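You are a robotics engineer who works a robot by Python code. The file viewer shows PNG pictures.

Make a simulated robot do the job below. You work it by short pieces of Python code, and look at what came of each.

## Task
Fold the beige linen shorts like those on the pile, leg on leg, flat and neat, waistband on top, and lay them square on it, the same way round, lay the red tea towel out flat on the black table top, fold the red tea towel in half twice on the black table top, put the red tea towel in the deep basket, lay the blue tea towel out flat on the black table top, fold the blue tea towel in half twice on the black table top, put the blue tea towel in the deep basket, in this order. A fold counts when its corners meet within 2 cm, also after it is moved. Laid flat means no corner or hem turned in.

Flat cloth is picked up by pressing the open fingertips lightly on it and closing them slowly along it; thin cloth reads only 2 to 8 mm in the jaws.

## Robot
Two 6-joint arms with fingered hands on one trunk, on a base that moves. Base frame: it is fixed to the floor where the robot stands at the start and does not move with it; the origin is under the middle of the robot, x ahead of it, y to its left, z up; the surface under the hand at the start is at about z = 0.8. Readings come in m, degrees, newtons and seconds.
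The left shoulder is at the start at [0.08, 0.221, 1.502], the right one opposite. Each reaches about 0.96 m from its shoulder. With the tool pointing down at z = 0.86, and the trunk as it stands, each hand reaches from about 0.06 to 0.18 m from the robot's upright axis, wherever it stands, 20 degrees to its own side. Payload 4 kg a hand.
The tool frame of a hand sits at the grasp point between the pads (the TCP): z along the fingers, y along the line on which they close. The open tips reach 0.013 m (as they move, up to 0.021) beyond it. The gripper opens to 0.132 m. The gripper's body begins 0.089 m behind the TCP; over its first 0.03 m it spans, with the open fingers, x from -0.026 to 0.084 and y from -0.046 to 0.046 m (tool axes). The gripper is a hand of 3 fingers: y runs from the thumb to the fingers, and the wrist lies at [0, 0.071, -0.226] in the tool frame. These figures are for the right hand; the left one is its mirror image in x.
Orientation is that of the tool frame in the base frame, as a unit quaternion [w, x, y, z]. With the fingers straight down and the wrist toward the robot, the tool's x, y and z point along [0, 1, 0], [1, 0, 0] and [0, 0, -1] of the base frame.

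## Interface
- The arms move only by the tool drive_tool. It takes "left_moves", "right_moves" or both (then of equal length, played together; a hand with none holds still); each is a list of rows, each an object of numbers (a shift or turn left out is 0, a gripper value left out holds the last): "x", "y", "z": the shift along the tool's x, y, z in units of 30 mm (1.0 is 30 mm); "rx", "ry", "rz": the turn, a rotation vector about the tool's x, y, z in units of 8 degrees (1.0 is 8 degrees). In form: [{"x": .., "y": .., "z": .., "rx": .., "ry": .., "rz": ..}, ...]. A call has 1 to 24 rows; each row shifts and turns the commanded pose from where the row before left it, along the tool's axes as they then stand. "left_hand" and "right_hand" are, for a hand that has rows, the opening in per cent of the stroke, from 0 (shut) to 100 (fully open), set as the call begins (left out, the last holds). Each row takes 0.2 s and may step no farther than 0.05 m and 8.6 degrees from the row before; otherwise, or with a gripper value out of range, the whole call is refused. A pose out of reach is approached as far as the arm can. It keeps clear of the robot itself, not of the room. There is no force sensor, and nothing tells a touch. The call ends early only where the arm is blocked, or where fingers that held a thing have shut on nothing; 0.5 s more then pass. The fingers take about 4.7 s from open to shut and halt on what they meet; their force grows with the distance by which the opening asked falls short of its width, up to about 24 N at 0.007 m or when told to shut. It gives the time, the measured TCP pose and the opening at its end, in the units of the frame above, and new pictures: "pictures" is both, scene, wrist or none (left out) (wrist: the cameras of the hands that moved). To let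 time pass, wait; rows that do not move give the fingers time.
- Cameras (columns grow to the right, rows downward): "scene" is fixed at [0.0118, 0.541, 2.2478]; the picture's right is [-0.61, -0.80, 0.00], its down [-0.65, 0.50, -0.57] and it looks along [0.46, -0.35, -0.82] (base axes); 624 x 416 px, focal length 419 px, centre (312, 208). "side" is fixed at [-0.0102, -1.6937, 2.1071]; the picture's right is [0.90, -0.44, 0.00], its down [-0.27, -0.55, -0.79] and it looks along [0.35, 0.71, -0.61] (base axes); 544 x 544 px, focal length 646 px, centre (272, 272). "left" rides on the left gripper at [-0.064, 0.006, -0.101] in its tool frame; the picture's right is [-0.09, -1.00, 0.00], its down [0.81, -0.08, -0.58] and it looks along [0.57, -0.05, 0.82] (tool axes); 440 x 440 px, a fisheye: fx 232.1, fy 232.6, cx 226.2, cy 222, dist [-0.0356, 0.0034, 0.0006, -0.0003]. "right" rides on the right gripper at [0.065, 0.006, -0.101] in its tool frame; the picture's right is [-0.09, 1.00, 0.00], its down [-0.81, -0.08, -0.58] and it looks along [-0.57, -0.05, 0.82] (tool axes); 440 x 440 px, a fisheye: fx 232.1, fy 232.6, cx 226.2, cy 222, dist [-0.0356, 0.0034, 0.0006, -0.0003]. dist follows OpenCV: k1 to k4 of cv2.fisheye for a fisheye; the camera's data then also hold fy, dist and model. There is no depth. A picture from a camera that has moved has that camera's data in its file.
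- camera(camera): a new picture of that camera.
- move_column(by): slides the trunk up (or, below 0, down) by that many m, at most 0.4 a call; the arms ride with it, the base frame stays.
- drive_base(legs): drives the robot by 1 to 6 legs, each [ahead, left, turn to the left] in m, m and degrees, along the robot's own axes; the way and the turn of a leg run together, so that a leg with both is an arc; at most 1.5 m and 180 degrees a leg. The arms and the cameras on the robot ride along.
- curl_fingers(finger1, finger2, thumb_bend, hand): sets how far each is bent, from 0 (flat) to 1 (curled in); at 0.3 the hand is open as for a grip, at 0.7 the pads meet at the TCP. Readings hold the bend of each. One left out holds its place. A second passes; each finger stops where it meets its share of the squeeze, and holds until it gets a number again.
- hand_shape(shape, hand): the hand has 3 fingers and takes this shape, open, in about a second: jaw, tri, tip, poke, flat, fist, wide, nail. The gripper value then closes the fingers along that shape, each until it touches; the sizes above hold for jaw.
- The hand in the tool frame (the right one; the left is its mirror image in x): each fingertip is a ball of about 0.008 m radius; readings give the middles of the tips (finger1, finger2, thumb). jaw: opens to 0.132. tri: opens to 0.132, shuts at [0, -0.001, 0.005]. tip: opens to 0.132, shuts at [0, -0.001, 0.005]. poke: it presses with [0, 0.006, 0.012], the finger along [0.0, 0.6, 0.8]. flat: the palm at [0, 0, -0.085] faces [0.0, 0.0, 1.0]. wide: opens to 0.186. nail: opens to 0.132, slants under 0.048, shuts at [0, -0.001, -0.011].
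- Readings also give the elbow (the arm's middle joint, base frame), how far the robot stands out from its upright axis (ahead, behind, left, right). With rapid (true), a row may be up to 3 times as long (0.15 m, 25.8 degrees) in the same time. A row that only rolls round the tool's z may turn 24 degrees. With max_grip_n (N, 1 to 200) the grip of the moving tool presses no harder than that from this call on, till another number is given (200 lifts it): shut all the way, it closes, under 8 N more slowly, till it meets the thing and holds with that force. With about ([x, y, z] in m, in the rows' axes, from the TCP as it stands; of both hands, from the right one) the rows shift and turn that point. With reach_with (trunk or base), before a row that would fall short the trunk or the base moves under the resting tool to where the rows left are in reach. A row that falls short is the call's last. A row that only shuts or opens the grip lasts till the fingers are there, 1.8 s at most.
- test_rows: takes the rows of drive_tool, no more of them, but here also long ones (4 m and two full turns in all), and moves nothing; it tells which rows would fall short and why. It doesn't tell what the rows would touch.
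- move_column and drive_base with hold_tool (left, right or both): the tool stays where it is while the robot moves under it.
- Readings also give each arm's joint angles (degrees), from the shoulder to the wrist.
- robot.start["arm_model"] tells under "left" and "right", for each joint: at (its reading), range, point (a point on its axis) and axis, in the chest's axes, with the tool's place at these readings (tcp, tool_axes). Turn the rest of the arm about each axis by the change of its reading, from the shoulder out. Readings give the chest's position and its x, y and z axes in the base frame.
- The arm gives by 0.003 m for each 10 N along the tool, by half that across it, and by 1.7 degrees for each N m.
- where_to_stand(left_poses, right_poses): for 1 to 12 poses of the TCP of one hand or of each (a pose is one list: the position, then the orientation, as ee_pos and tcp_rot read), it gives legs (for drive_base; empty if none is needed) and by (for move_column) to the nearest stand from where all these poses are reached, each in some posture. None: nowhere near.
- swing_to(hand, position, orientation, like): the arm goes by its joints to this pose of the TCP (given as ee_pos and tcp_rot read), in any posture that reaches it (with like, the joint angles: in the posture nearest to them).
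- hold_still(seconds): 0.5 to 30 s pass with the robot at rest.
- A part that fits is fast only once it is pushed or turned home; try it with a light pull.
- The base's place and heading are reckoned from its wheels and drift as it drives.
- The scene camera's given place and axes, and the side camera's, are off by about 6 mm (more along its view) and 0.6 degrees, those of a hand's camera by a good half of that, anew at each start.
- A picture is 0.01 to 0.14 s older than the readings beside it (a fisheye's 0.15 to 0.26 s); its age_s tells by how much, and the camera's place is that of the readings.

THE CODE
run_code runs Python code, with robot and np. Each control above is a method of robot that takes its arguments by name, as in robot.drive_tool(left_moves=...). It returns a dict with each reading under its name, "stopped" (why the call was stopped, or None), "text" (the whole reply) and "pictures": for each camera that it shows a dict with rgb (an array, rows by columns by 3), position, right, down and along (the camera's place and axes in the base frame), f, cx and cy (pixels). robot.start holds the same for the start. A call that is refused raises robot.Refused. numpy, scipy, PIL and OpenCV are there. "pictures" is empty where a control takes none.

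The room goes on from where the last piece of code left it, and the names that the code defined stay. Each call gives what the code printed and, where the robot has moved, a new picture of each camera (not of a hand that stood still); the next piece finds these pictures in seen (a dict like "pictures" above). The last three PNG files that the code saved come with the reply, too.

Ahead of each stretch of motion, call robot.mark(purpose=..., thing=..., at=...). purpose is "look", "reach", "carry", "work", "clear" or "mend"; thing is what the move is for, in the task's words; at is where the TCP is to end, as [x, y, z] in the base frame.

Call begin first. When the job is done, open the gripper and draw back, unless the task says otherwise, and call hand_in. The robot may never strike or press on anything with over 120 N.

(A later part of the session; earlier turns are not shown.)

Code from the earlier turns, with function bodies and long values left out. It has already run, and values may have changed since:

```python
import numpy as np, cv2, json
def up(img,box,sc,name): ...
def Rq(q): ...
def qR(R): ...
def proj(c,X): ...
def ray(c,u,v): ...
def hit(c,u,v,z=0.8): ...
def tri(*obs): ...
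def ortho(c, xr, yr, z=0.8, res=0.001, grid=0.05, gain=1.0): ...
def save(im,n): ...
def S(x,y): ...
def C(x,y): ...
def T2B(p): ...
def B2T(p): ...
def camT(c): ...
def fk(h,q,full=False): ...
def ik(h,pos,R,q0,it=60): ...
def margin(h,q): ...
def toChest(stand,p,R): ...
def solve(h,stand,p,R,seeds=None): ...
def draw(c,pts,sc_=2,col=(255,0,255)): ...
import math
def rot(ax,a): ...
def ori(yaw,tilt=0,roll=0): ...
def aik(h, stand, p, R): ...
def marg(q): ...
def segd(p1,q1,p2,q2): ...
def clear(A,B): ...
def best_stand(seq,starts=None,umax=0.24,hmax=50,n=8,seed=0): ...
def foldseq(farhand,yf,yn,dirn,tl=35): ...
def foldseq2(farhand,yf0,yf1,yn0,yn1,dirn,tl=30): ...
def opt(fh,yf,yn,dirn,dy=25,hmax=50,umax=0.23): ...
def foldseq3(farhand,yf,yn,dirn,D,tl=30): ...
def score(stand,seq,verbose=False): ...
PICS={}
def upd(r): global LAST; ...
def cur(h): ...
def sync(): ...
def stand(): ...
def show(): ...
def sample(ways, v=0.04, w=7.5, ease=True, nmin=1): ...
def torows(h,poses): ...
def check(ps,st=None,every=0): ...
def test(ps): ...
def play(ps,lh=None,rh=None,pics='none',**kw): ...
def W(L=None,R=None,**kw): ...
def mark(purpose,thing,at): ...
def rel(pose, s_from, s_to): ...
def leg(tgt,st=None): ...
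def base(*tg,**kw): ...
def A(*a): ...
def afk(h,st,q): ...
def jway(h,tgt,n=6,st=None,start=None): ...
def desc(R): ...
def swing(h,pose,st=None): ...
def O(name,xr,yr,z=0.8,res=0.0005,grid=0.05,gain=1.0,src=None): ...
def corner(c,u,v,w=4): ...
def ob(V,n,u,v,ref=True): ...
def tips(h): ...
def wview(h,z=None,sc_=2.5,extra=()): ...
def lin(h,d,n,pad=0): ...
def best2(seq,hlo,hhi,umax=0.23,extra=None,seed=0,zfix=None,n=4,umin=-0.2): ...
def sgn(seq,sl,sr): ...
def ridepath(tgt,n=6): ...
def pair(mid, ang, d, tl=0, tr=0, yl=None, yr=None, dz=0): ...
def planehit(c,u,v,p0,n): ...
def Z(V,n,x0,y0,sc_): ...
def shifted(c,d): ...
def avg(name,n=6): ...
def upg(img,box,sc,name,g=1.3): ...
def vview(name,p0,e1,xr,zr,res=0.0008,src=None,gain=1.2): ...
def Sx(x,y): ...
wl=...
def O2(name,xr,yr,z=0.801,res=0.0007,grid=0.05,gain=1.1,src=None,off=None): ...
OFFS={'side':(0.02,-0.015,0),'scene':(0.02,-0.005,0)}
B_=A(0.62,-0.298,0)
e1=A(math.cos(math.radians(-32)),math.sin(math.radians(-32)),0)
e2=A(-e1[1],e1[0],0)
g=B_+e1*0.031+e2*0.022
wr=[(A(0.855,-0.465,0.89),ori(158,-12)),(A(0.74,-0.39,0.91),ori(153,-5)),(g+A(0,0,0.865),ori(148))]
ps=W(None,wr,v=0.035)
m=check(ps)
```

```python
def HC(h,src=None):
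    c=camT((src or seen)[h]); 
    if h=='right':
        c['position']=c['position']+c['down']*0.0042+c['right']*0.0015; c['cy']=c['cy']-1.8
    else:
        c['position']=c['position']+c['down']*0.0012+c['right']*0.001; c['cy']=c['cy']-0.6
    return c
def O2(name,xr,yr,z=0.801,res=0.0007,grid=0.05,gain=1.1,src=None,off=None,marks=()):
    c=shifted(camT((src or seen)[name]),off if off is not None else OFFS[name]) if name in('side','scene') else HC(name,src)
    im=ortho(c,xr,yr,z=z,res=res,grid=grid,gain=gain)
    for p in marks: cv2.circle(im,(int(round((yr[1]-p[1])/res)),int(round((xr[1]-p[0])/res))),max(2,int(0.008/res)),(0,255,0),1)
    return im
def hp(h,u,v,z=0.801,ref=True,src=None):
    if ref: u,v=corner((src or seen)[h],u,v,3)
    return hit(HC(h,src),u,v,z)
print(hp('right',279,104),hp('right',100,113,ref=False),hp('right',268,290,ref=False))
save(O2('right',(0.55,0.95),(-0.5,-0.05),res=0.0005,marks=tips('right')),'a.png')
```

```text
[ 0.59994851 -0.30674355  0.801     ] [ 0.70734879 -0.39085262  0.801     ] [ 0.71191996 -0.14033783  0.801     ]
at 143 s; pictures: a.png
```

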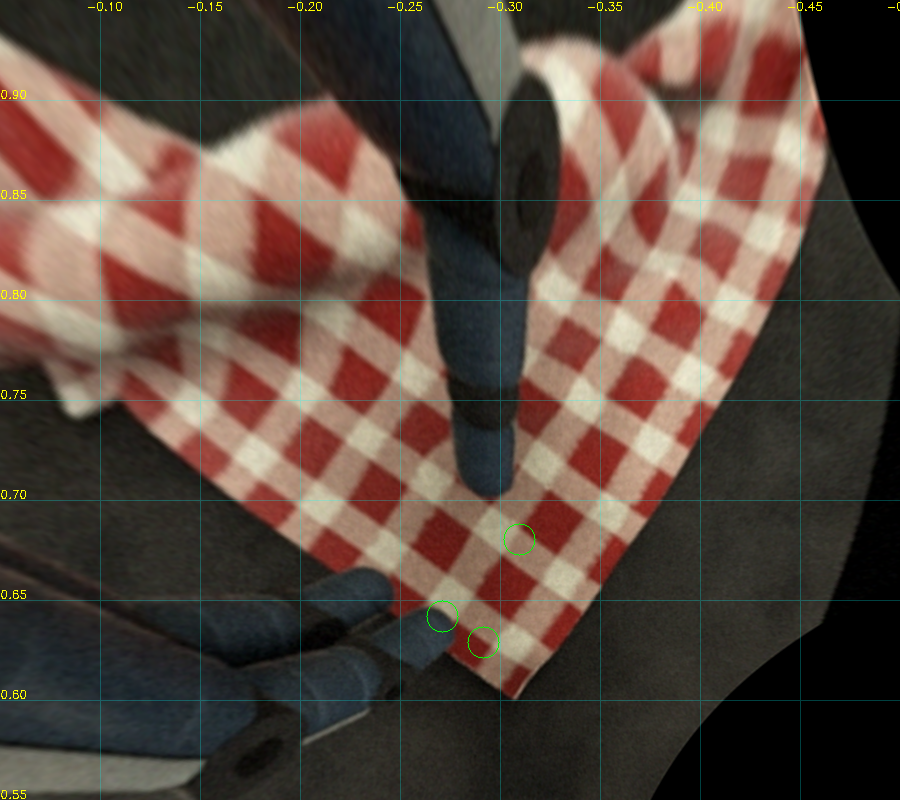

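```python
OFFS={'side':(0.0,-0.024,0),'scene':(0.0,-0.014,0)}
def ev(a): return A(math.cos(math.radians(a)),math.sin(math.radians(a)),0)
g=A(0.600,-0.307,0)+ev(-34)*0.031+ev(56)*0.021
ps=W(None,[(g+A(0,0,0.83),ori(146)),(g+A(0,0,0.8128),ori(146))],v=0.01); check(ps); play(ps); show()
mark('work','red tea towel',(g[0],g[1],0.815))
play({'right':lin('right',ev(-34)*0.012+A(0,0,0.0005),6,3)},rh=0,pics='wrist'); show()
```

```text
rows 8 margin (40.0, 'right', 0, [-17.0, 1.0, 88.0, -38.0, -75.0, -107.0]) clear (0.153, 0) jump 2 minj4 82
t 145.1 stand [0.132, -0.298, 17.8, 1.502]
left [0.8191, -0.0184, 0.9297] (160.1, -14.8, 0.2) cmd-meas [0.9, -1.6, 0.3] w 0.0 bend [0.71, 0.69, 0.7] q [-9.0, 31.5, 0.0, 52.8, 38.5, -39.7, 131.0]
right [0.637, -0.3057, 0.8149] (146.1, -0.1, 0.2) cmd-meas [0.4, -1.2, -2.1] w 0.0368 bend [0.59, 0.59, 0.59] q [-18.0, -0.2, 0.0, 82.0, -39.9, -70.9, -100.3]
t 147.4 stand [0.132, -0.298, 17.8, 1.502]
left [0.8194, -0.0184, 0.9295] (160.1, -14.8, 0.2) cmd-meas [0.6, -1.6, 0.5] w 0.0 bend [0.71, 0.69, 0.7] q [-9.1, 31.7, 0.0, 52.5, 38.6, -39.6, 131.0]
right [0.647, -0.3118, 0.8163] (146.2, -0.2, 0.1) cmd-meas [0.4, -1.8, -3.0] w 0.0 bend [0.71, 0.71, 0.7] q [-16.3, 0.5, 0.0, 81.5, -39.7, -69.9, -101.8]
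at 148 s; pictures: scene, right, side
```

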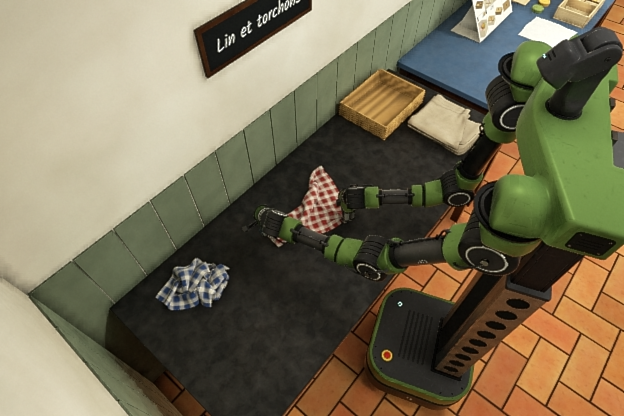

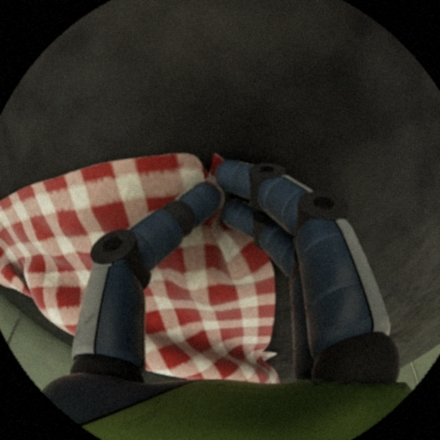

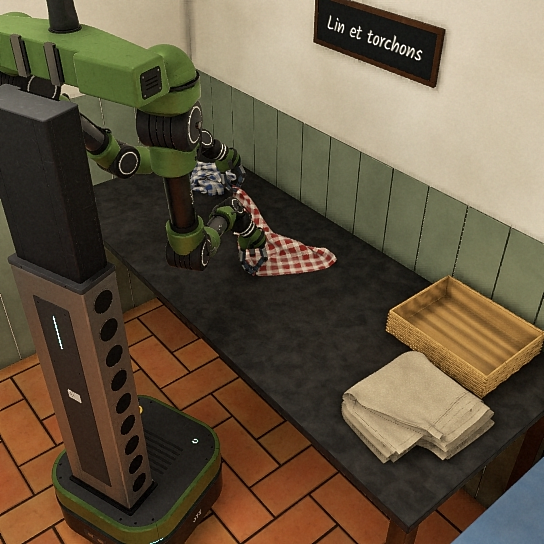

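```python
wl=[(A(0.815,-0.015,0.96),ori(160,-14)),(A(0.82,0.01,1.08),ori(163,-14)),(A(0.85,0.035,1.17),ori(166,-15))]
wr=[(A(0.655,-0.312,0.90),ori(148,-2)),(A(0.75,-0.335,1.07),ori(158,-10)),(A(0.85,-0.335,1.17),ori(166,-15))]
ps=W(wl,wr,v=0.03); m=check(ps,every=4); print([round(float(np.linalg.norm(a[0]-b[0])),3) for a,b in zip(ps['left'],ps['right'])])
mark('work','red tea towel',(0.85,-0.335,1.17))
if m[0]>3 and m[1]>0: play(ps,pics='wrist'); show()
```

```text
0 {'left': [-9.0, 31.0, 54.0, 37.0, -40.0, 132.0], 'right': [-16.0, -0.0, 84.0, -39.0, -71.0, -103.0]} 0.176
4 {'left': [-8.0, 29.0, 65.0, 31.0, -49.0, 140.0], 'right': [-16.0, -1.0, 102.0, -39.0, -80.0, -118.0]} 0.164
8 {'left': [-7.0, 31.0, 74.0, 27.0, -58.0, 148.0], 'right': [-10.0, 6.0, 110.0, -36.0, -83.0, -134.0]} 0.196
12 {'left': [-6.0, 36.0, 78.0, 24.0, -65.0, 153.0], 'right': [-6.0, 18.0, 109.0, -32.0, -84.0, -148.0]} 0.225
15 {'left': [-5.0, 41.0, 76.0, 23.0, -67.0, 155.0], 'right': [-4.0, 25.0, 104.0, -29.0, -82.0, -153.0]} 0.243
rows 16 margin (17.5, 'left', 15, [-5.0, 41.0, 76.0, 23.0, -67.0, 155.0]) clear (0.161, 3) jump 6 minj4 54
[0.355, 0.348, 0.344, 0.342, 0.342, 0.342, 0.344, 0.347, 0.349, 0.352, 0.353, 0.356, 0.36, 0.364, 0.368, 0.37]
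t 151.3 stand [0.132, -0.298, 17.8, 1.502]
left [0.85, 0.0369, 1.1691] (165.9, -15.2, 0.0) cmd-meas [-0.0, -1.9, 0.9] w 0.0 bend [0.71, 0.69, 0.7] q [-5.4, 41.2, 0.0, 76.5, 23.7, -67.3, 154.3]
right [0.85, -0.3333, 1.1703] (165.9, -15.1, -0.0) cmd-meas [0.0, -1.7, -0.3] w 0.0 bend [0.71, 0.71, 0.7] q [-4.0, 25.3, 0.0, 105.0, -29.2, -82.0, -152.9]
at 151 s; pictures: scene, right, left, side
```

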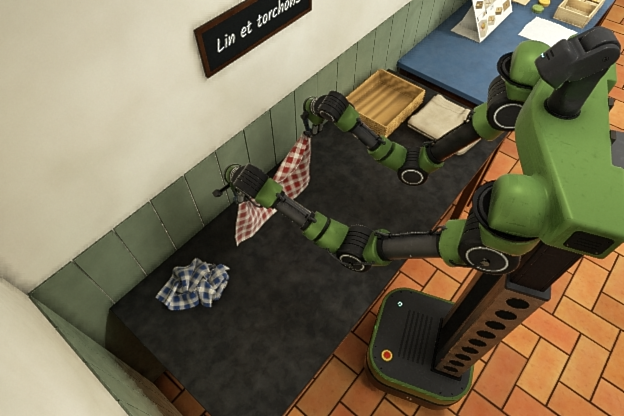

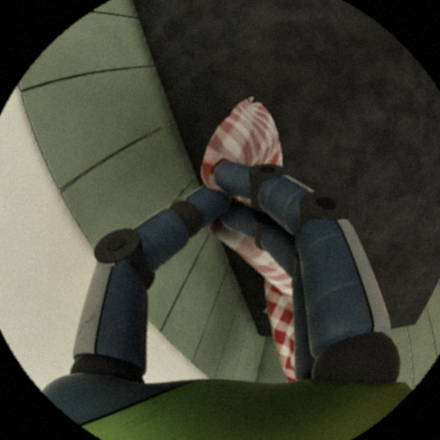

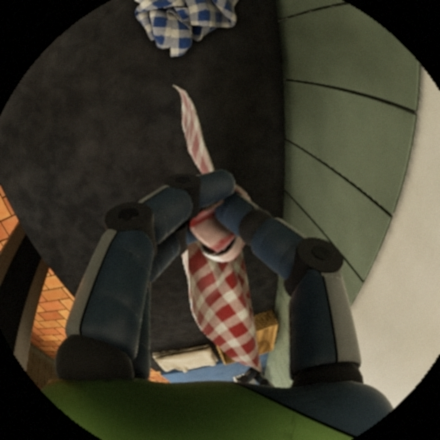

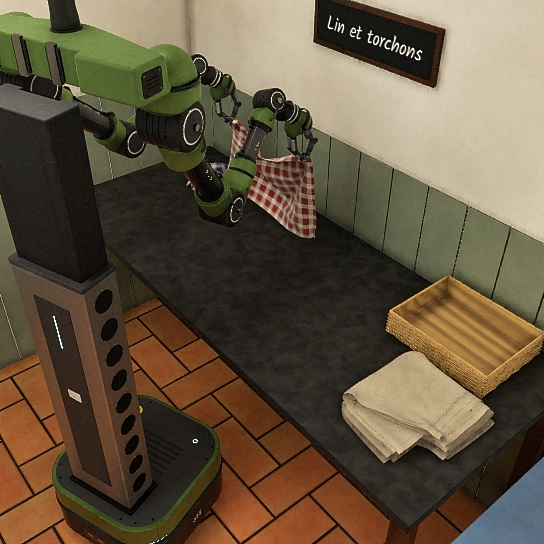

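```python
V18=dict(seen)
def vview(name,p0,e1,xr,zr,res=0.0008,src=None,gain=1.2):
    c=shifted(camT((src or seen)[name]),OFFS[name]) if name in OFFS else HC(name,src)
    xs=np.arange(xr[0],xr[1],res); zs=np.arange(zr[1],zr[0],-res)
    X,Zz=np.meshgrid(xs,zs); pts=A(p0[0],p0[1],0)+X[...,None]*np.asarray(e1)+Zz[...,None]*A(0,0,1)
    uv=proj(c,pts).astype(np.float32); im=cv2.remap(c['rgb'],uv[...,0],uv[...,1],cv2.INTER_CUBIC)
    im=np.clip(im*gain,0,255).astype(np.uint8); ov=im.copy()
    for g in np.arange(np.ceil(xr[0]/.05)*.05,xr[1],.05):
        q=int((g-xr[0])/res); cv2.line(ov,(q,0),(q,im.shape[0]),(0,255,255),1); cv2.putText(im,'%.2f'%g,(q-14,10),0,0.38,(255,255,0),1)
    for g in np.arange(np.ceil(zr[0]/.05)*.05,zr[1],.05):
        q=int((zr[1]-g)/res); cv2.line(ov,(0,q),(im.shape[1],q),(0,255,255),1); cv2.putText(im,'%.2f'%g,(0,q-2),0,0.38,(255,255,0),1)
    return cv2.addWeighted(ov,0.2,im,0.8,0)
save(np.hstack([vview(n,(0.85,0),(0,-1,0),(-0.15,0.42),(0.78,1.25),gain=1.0) for n in('side','scene')]),'a.png')
upg(seen['side']['rgb'],(210,110,335,250),7,'b.png',1.1)
```

```text
at 151 s; pictures: a.png, b.png
```

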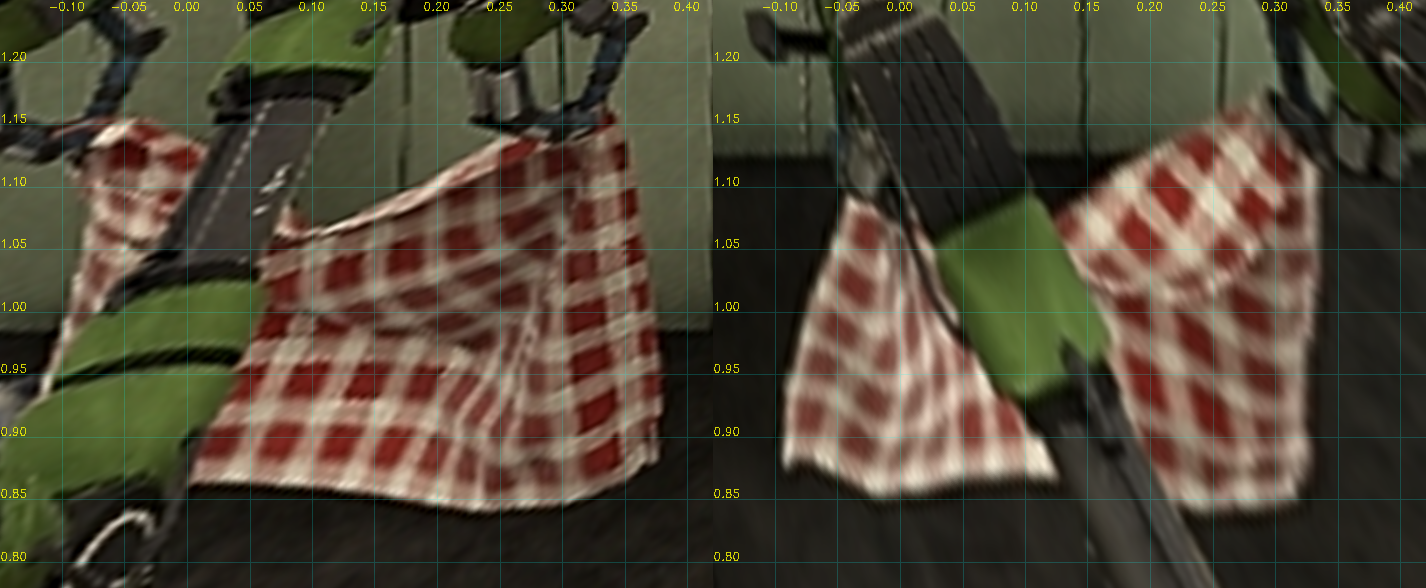

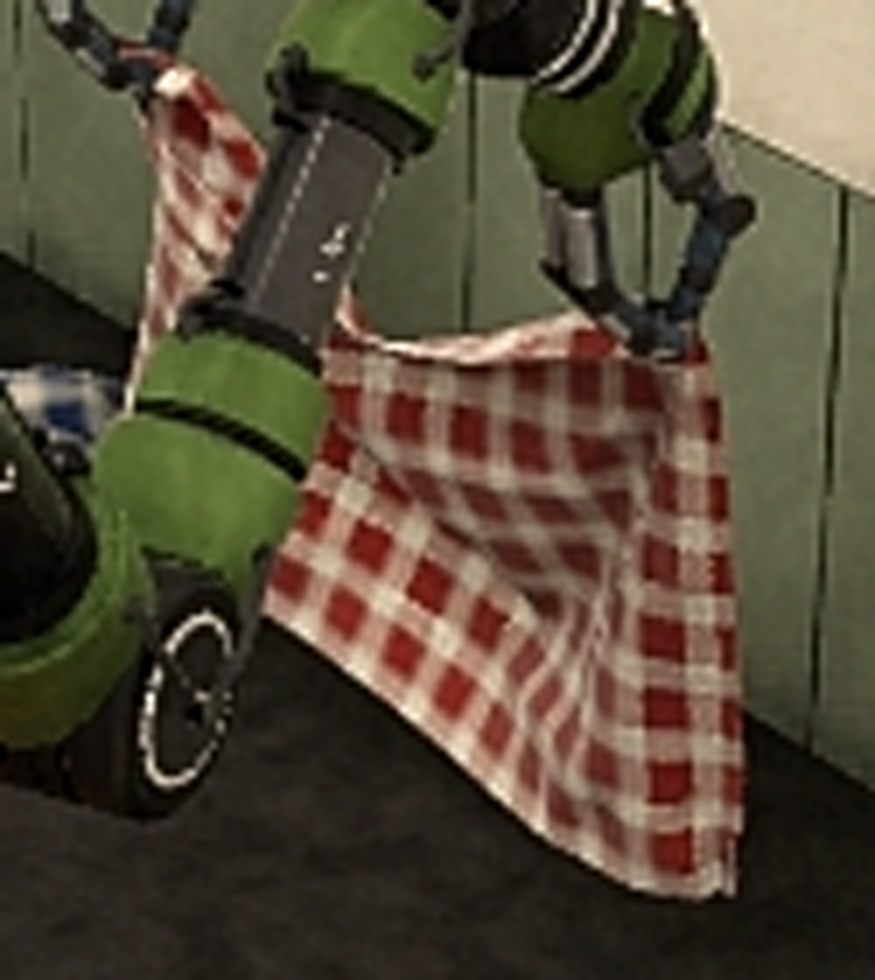

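```python
ps=W([(A(0.86,0.035,1.16),ori(166,-15))],[(A(0.86,-0.377,1.16),ori(166,-15))],v=0.008); m=check(ps)
if m[0]>3 and m[1]>0: play(ps,pics='wrist'); show()
```

```text
rows 8 margin (16.0, 'right', 7, [1.0, 24.0, 105.0, -25.0, -79.0, -156.0]) clear (0.246, 0) jump 1 minj4 72
t 156.5 stand [0.132, -0.298, 17.8, 1.502]
left [0.8599, 0.0365, 1.1594] (165.7, -15.2, 0.2) cmd-meas [0.1, -1.5, 0.6] w 0.0 bend [0.71, 0.69, 0.7] q [-5.6, 42.2, 0.0, 72.9, 24.1, -64.9, 153.4]
right [0.8602, -0.3746, 1.1603] (165.9, -15.2, -0.1) cmd-meas [-0.2, -2.4, -0.3] w 0.0 bend [0.71, 0.71, 0.7] q [1.1, 23.9, 0.0, 105.3, -25.5, -79.2, -155.9]
at 157 s; pictures: scene, right, left, side
```

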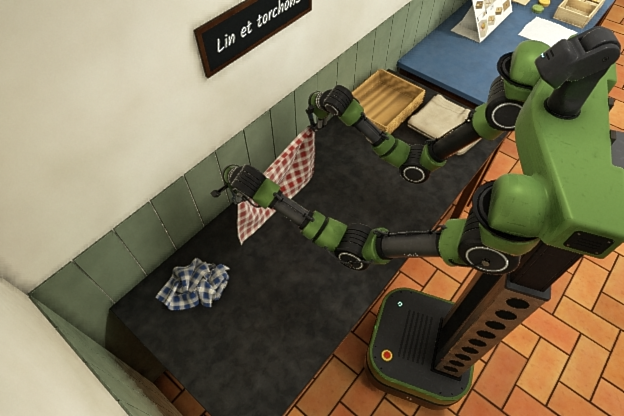

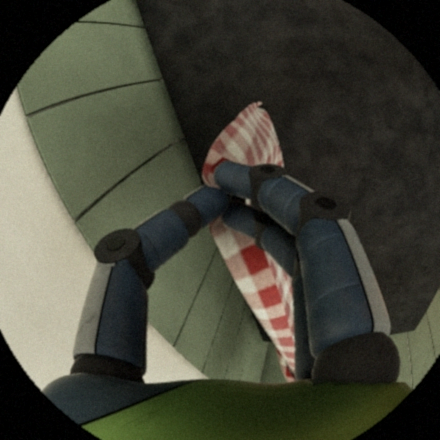

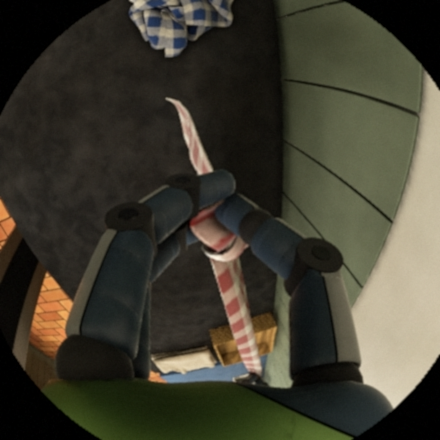

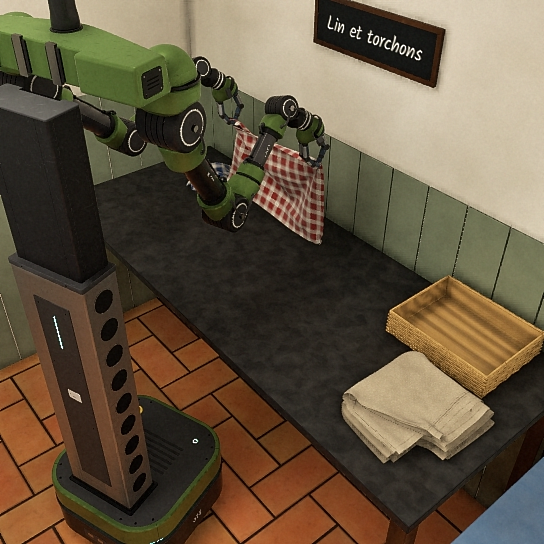

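```python
V19=dict(seen)
save(np.hstack([vview(n,(0.86,0),(0,-1,0),(-0.15,0.45),(0.78,1.25),gain=1.0) for n in('side','scene')]),'a.png')
upg(seen['side']['rgb'],(210,110,345,260),7,'b.png',1.1)
upg(seen['right']['rgb'],(170,70,330,390),3.3,'c.png',1.2)
```

```text
at 157 s; pictures: a.png, b.png, c.png
```

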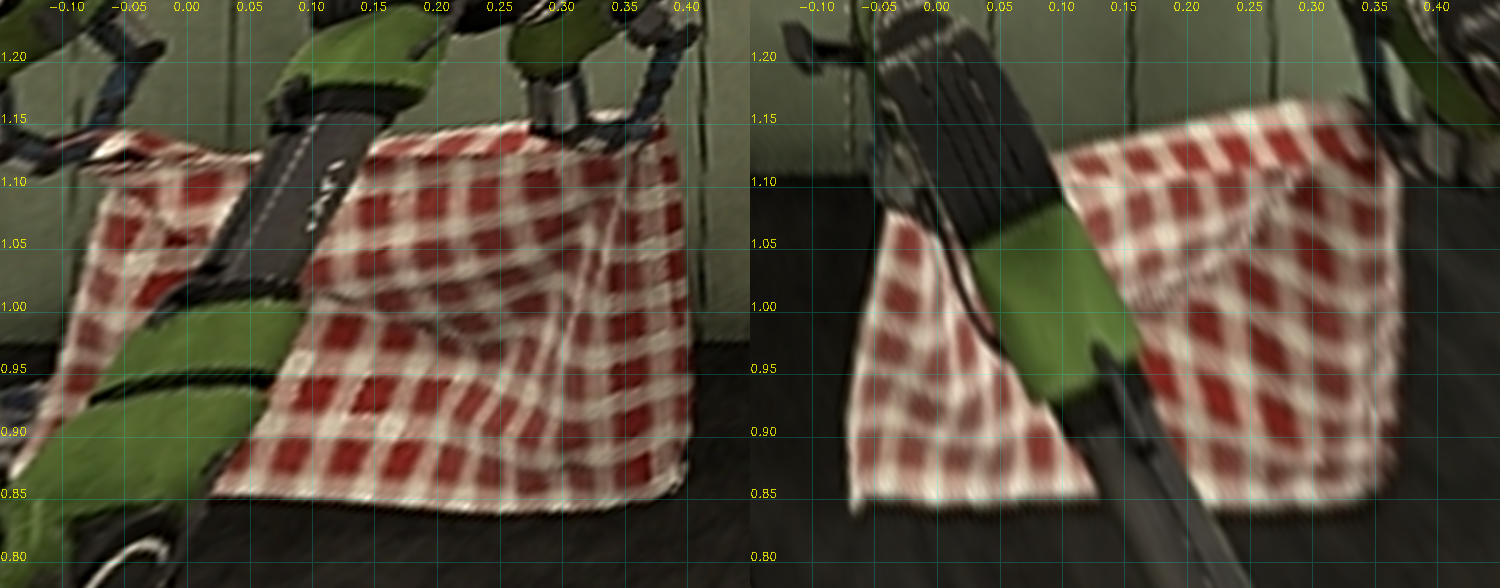

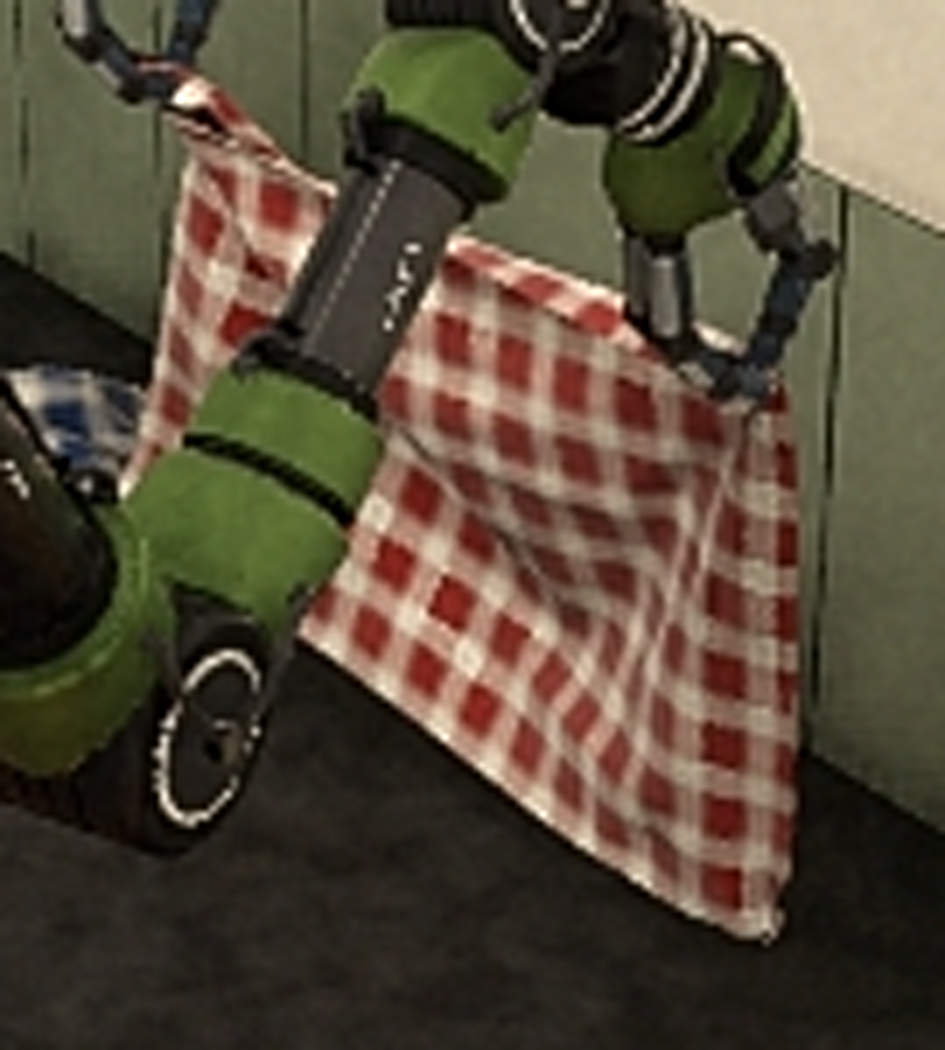

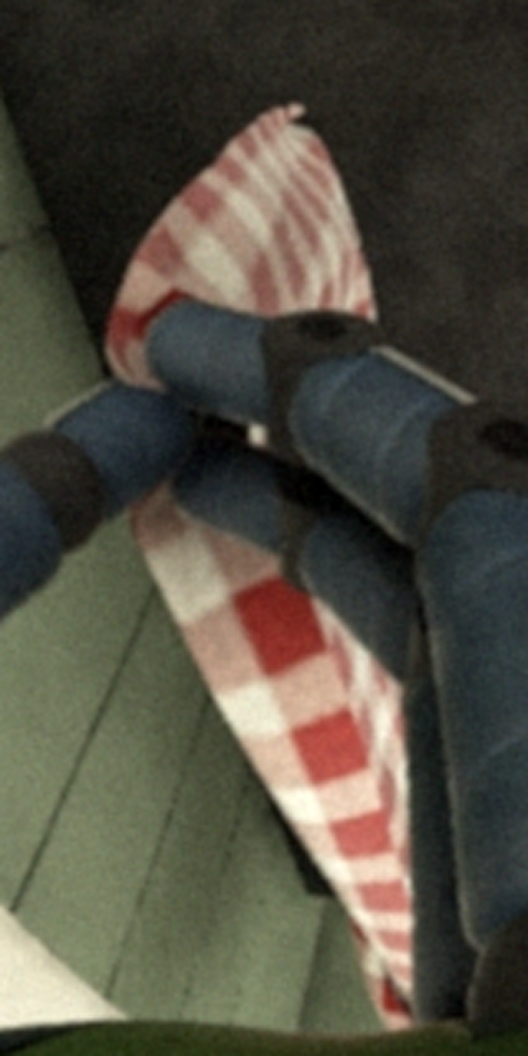

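```python
pth=[(0.895,1.135,-15,167),(0.86,1.095,-14,168),(0.75,0.995,-10,171),(0.63,0.89,-4,174),(0.56,0.84,0,176)]
wl=[(A(u,0.037,z),ori(min(y,173),t)) for u,z,t,y in pth]; wr=[(A(u,-0.378,z),ori(y+(2 if u<0.7 else 0),t)) for u,z,t,y in pth]
ps=W(wl,wr,v=0.025); m=check(ps,every=4)
mark('work','red tea towel',(0.56,-0.378,0.82))
if m[0]>3 and m[1]>0: play(ps,pics='wrist'); show()
```

```text
0 {'left': [-6.0, 44.0, 68.0, 24.0, -63.0, 153.0], 'right': [2.0, 25.0, 102.0, -25.0, -77.0, -156.0]} 0.285
4 {'left': [-6.0, 39.0, 67.0, 23.0, -57.0, 153.0], 'right': [2.0, 18.0, 100.0, -23.0, -70.0, -154.0]} 0.286
8 {'left': [-5.0, 26.0, 78.0, 21.0, -57.0, 154.0], 'right': [0.0, 7.0, 106.0, -23.0, -67.0, -153.0]} 0.285
12 {'left': [-4.0, 15.0, 84.0, 20.0, -56.0, 153.0], 'right': [-2.0, -4.0, 108.0, -23.0, -62.0, -150.0]} 0.285
16 {'left': [-3.0, 6.0, 87.0, 19.0, -53.0, 152.0], 'right': [-5.0, -14.0, 108.0, -23.0, -55.0, -147.0]} 0.285
20 {'left': [-1.0, -2.0, 88.0, 20.0, -50.0, 148.0], 'right': [-9.0, -21.0, 105.0, -24.0, -50.0, -142.0]} 0.283
21 {'left': [-1.0, -2.0, 88.0, 20.0, -51.0, 148.0], 'right': [-9.0, -21.0, 105.0, -24.0, -50.0, -141.0]} 0.283
rows 22 margin (16.2, 'right', 0, [2.0, 25.0, 102.0, -25.0, -77.0, -156.0]) clear (0.283, 21) jump 8 minj4 59
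t 161.6 stand [0.132, -0.298, 17.8, 1.502]
left [0.5599, 0.0384, 0.8398] (172.9, -0.2, 0.0) cmd-meas [0.1, -1.4, 0.2] w 0.0 bend [0.71, 0.69, 0.7] q [-0.4, -1.8, 0.0, 88.0, 20.5, -50.5, 147.3]
right [0.5597, -0.3765, 0.8409] (178.0, -0.1, 0.2) cmd-meas [0.3, -1.5, -0.9] w 0.0 bend [0.71, 0.71, 0.7] q [-9.6, -21.0, 0.0, 105.3, -24.6, -50.7, -140.4]
at 162 s; pictures: scene, right, left, side
```

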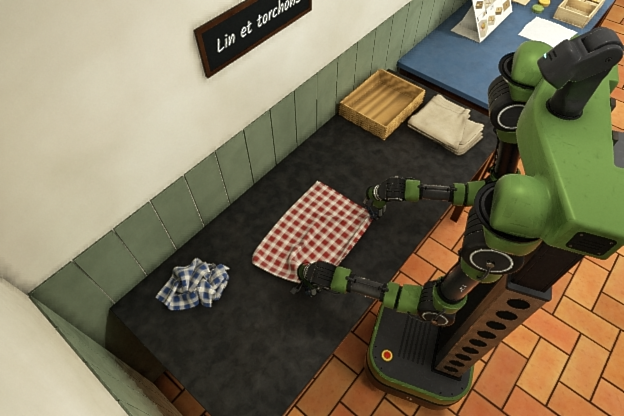

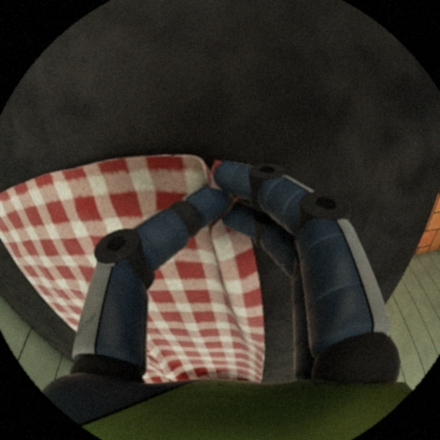

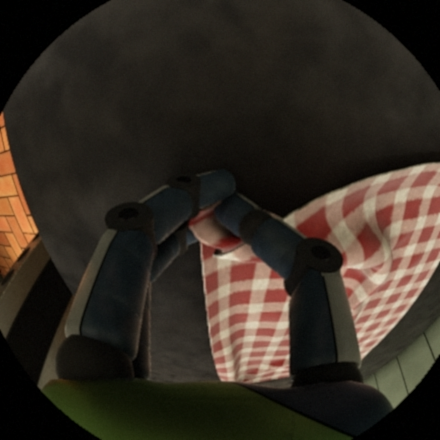

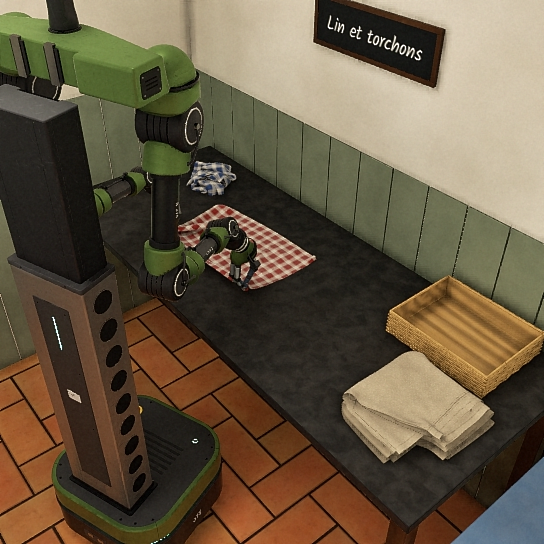

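```python
V20=dict(seen)
save(np.hstack([O2(n,(0.45,1.0),(-0.48,0.15),res=0.0009) for n in('side','scene')]),'a.png')
save(np.hstack([O2(n,(0.45,1.0),(-0.48,0.15),res=0.0009,gain=1.3) for n in('left','right')]),'b.png')
upg(seen['left']['rgb'],(130,130,400,390),4,'c.png',1.4)
```

```text
at 162 s; pictures: a.png, b.png, c.png
```

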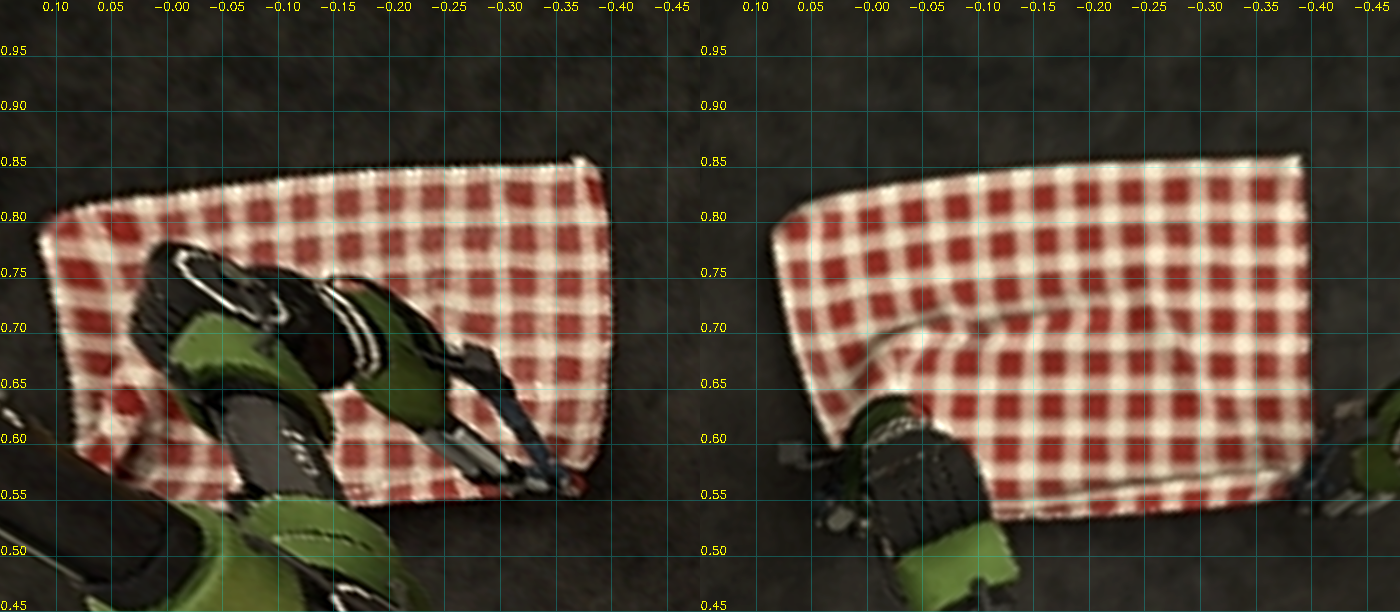

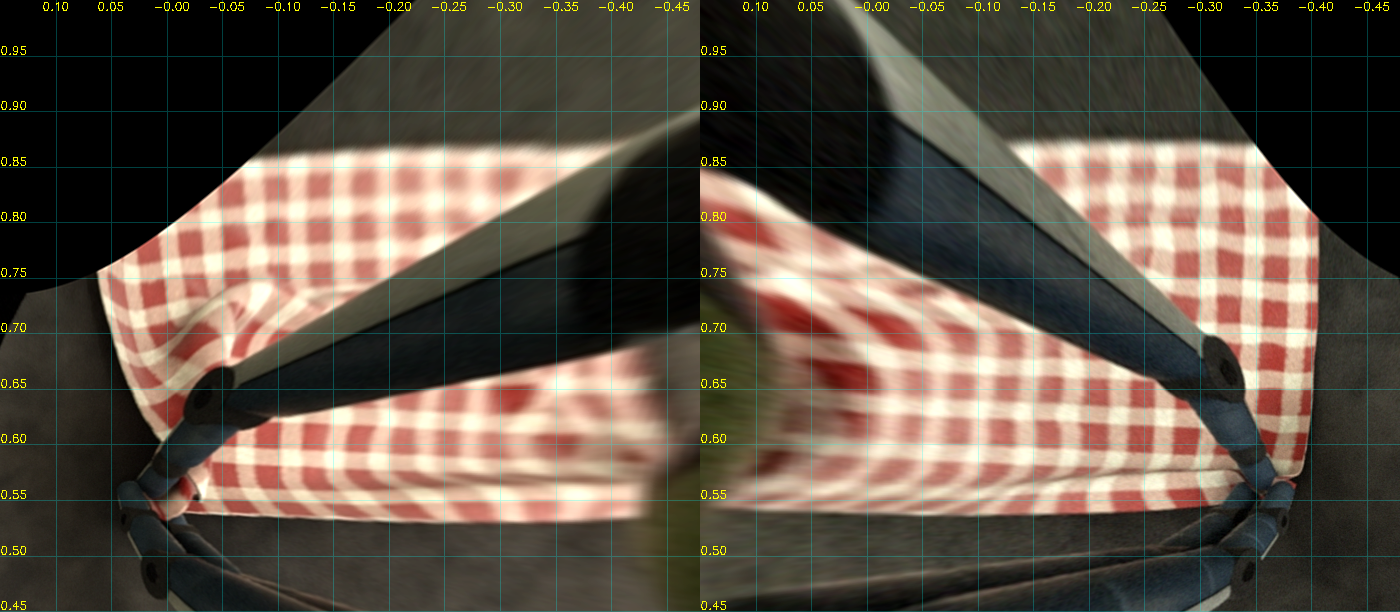

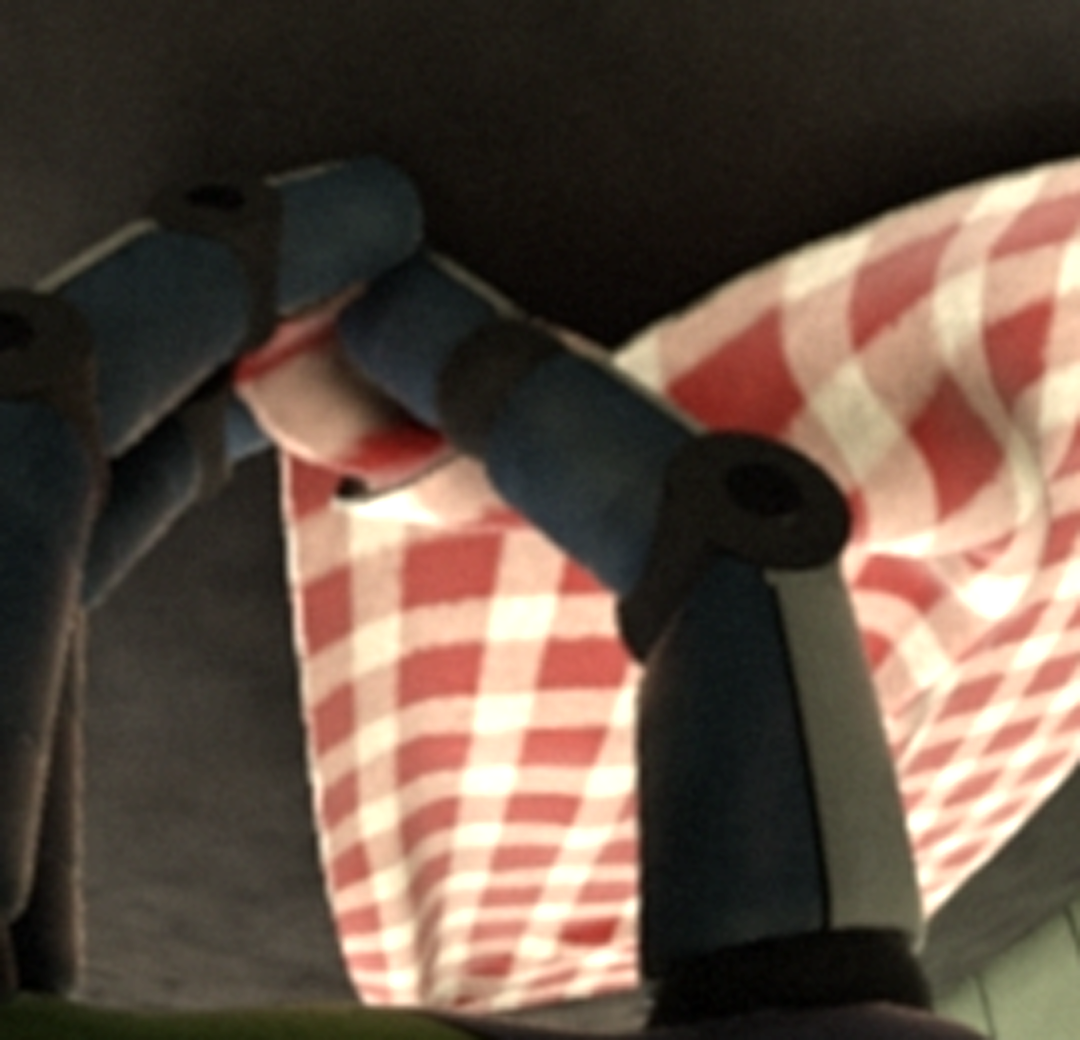

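```python
ps=W([(A(0.548,0.039,0.82),ori(173))],[(A(0.548,-0.378,0.8135),ori(179))],v=0.008); play(ps)
play({'left':lin('left',A(-0.005,0.003,0.002),5)},lh=30)
ps=W([(A(0.543,0.05,0.87),ori(170))],v=0.015); play(ps,pics='wrist'); show()
```

```text
t 166.1 stand [0.132, -0.298, 17.8, 1.502]
left [0.542, 0.052, 0.8692] (170.0, -0.1, 0.1) cmd-meas [1.0, -2.0, 0.8] w 0.0402 bend [0.58, 0.58, 0.58] q [3.1, -4.0, 0.0, 95.2, 23.3, -57.7, 142.4]
right [0.5483, -0.3763, 0.8159] (178.8, -0.1, 0.2) cmd-meas [-0.3, -1.7, -2.4] w 0.0 bend [0.71, 0.71, 0.7] q [-10.7, -21.6, 0.0, 101.4, -26.4, -46.6, -137.7]
at 166 s; pictures: scene, right, left, side
```

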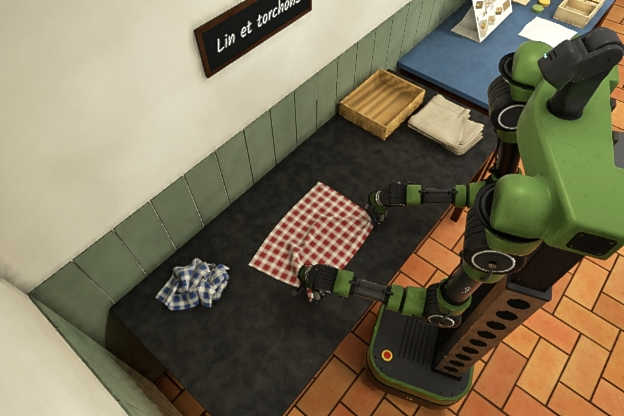

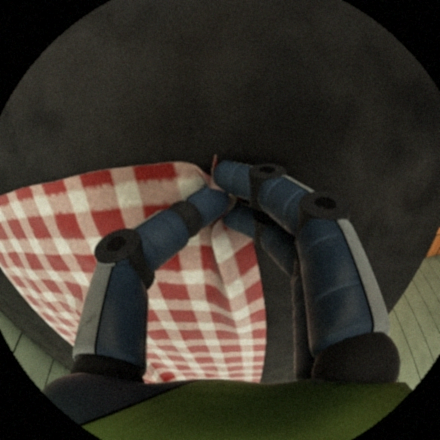

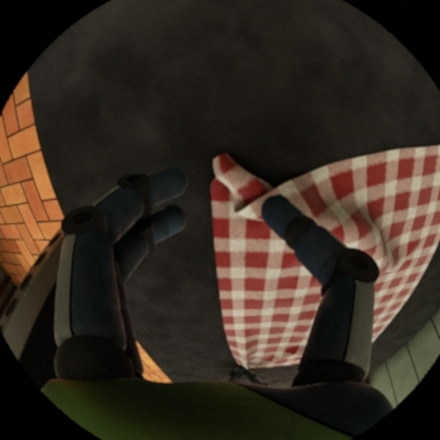

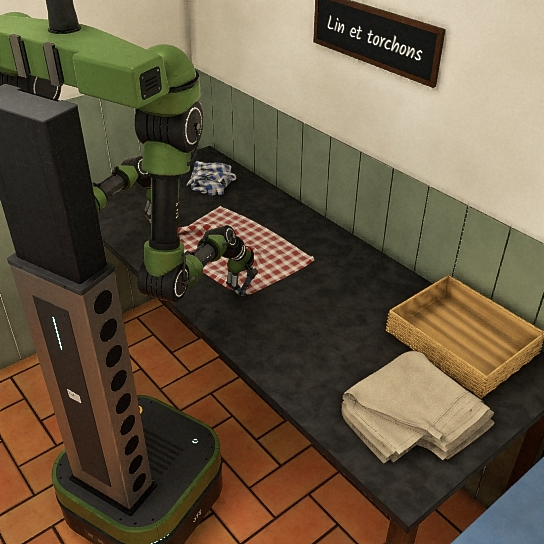

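```python
V21=dict(seen)
upg(seen['left']['rgb'],(150,120,420,390),4,'c.png',1.4)
save(O2('left',(0.45,0.85),(-0.15,0.15),res=0.0004,grid=0.02,gain=1.3),'b.png')
```

```text
at 166 s; pictures: c.png, b.png
```

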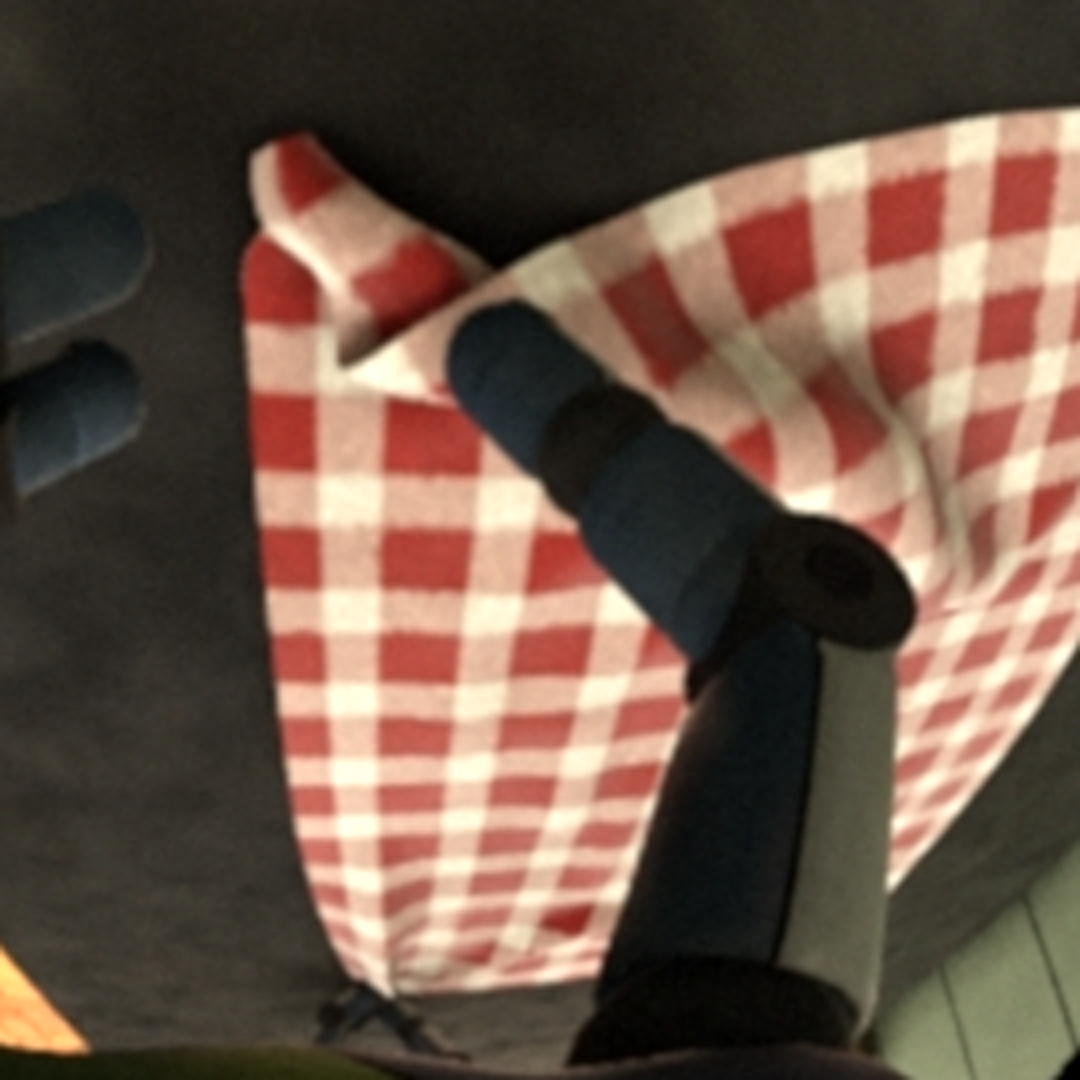

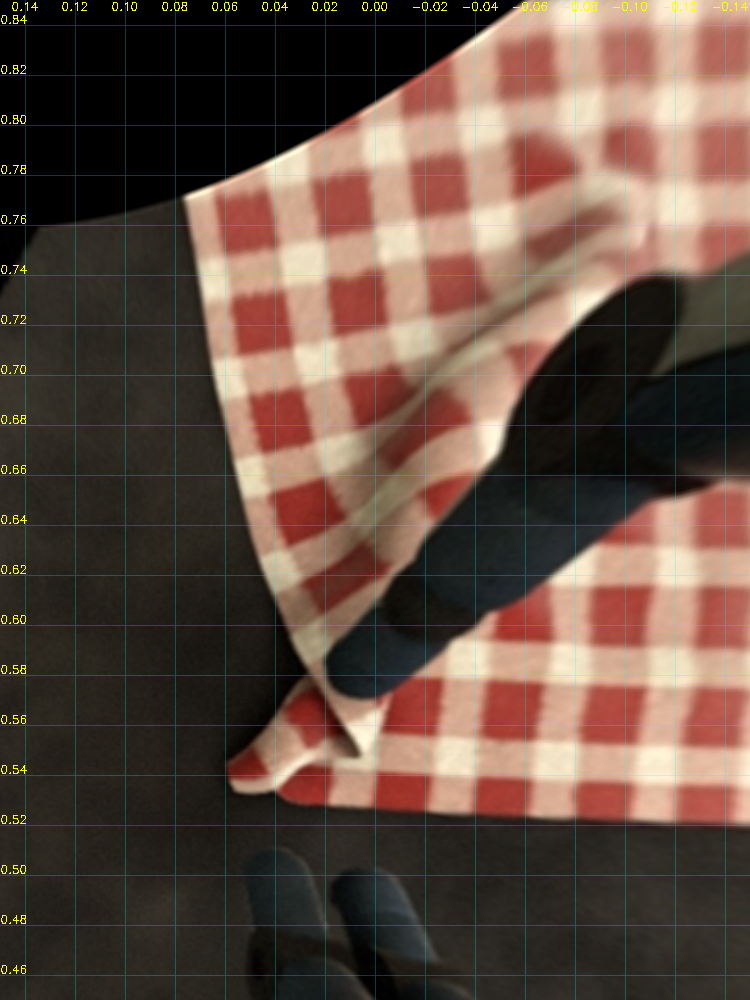

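```python
mark('mend','red tea towel',(0.56,0.012,0.82))
ps=W([(A(0.556,0.014,0.848),ori(172))],v=0.015); play(ps,lh=26,pics='wrist'); show()
V22=dict(left=PICS['left'])
upg(V22['left']['rgb'],(130,100,400,370),4,'c.png',1.4)
```

```text
t 167.6 stand [0.132, -0.298, 17.8, 1.502]
left [0.5553, 0.0162, 0.8475] (171.9, 0.1, 0.1) cmd-meas [0.7, -2.2, 0.5] w 0.0339 bend [0.6, 0.6, 0.6] q [-3.4, -3.4, 0.0, 91.0, 18.6, -51.4, 150.4]
right [0.5483, -0.3764, 0.8159] (178.8, -0.1, 0.2) cmd-meas [-0.3, -1.6, -2.4] w 0.0 bend [0.71, 0.71, 0.7] q [-10.7, -21.6, 0.0, 101.4, -26.4, -46.6, -137.7]
at 168 s; pictures: scene, left, side, c.png
```

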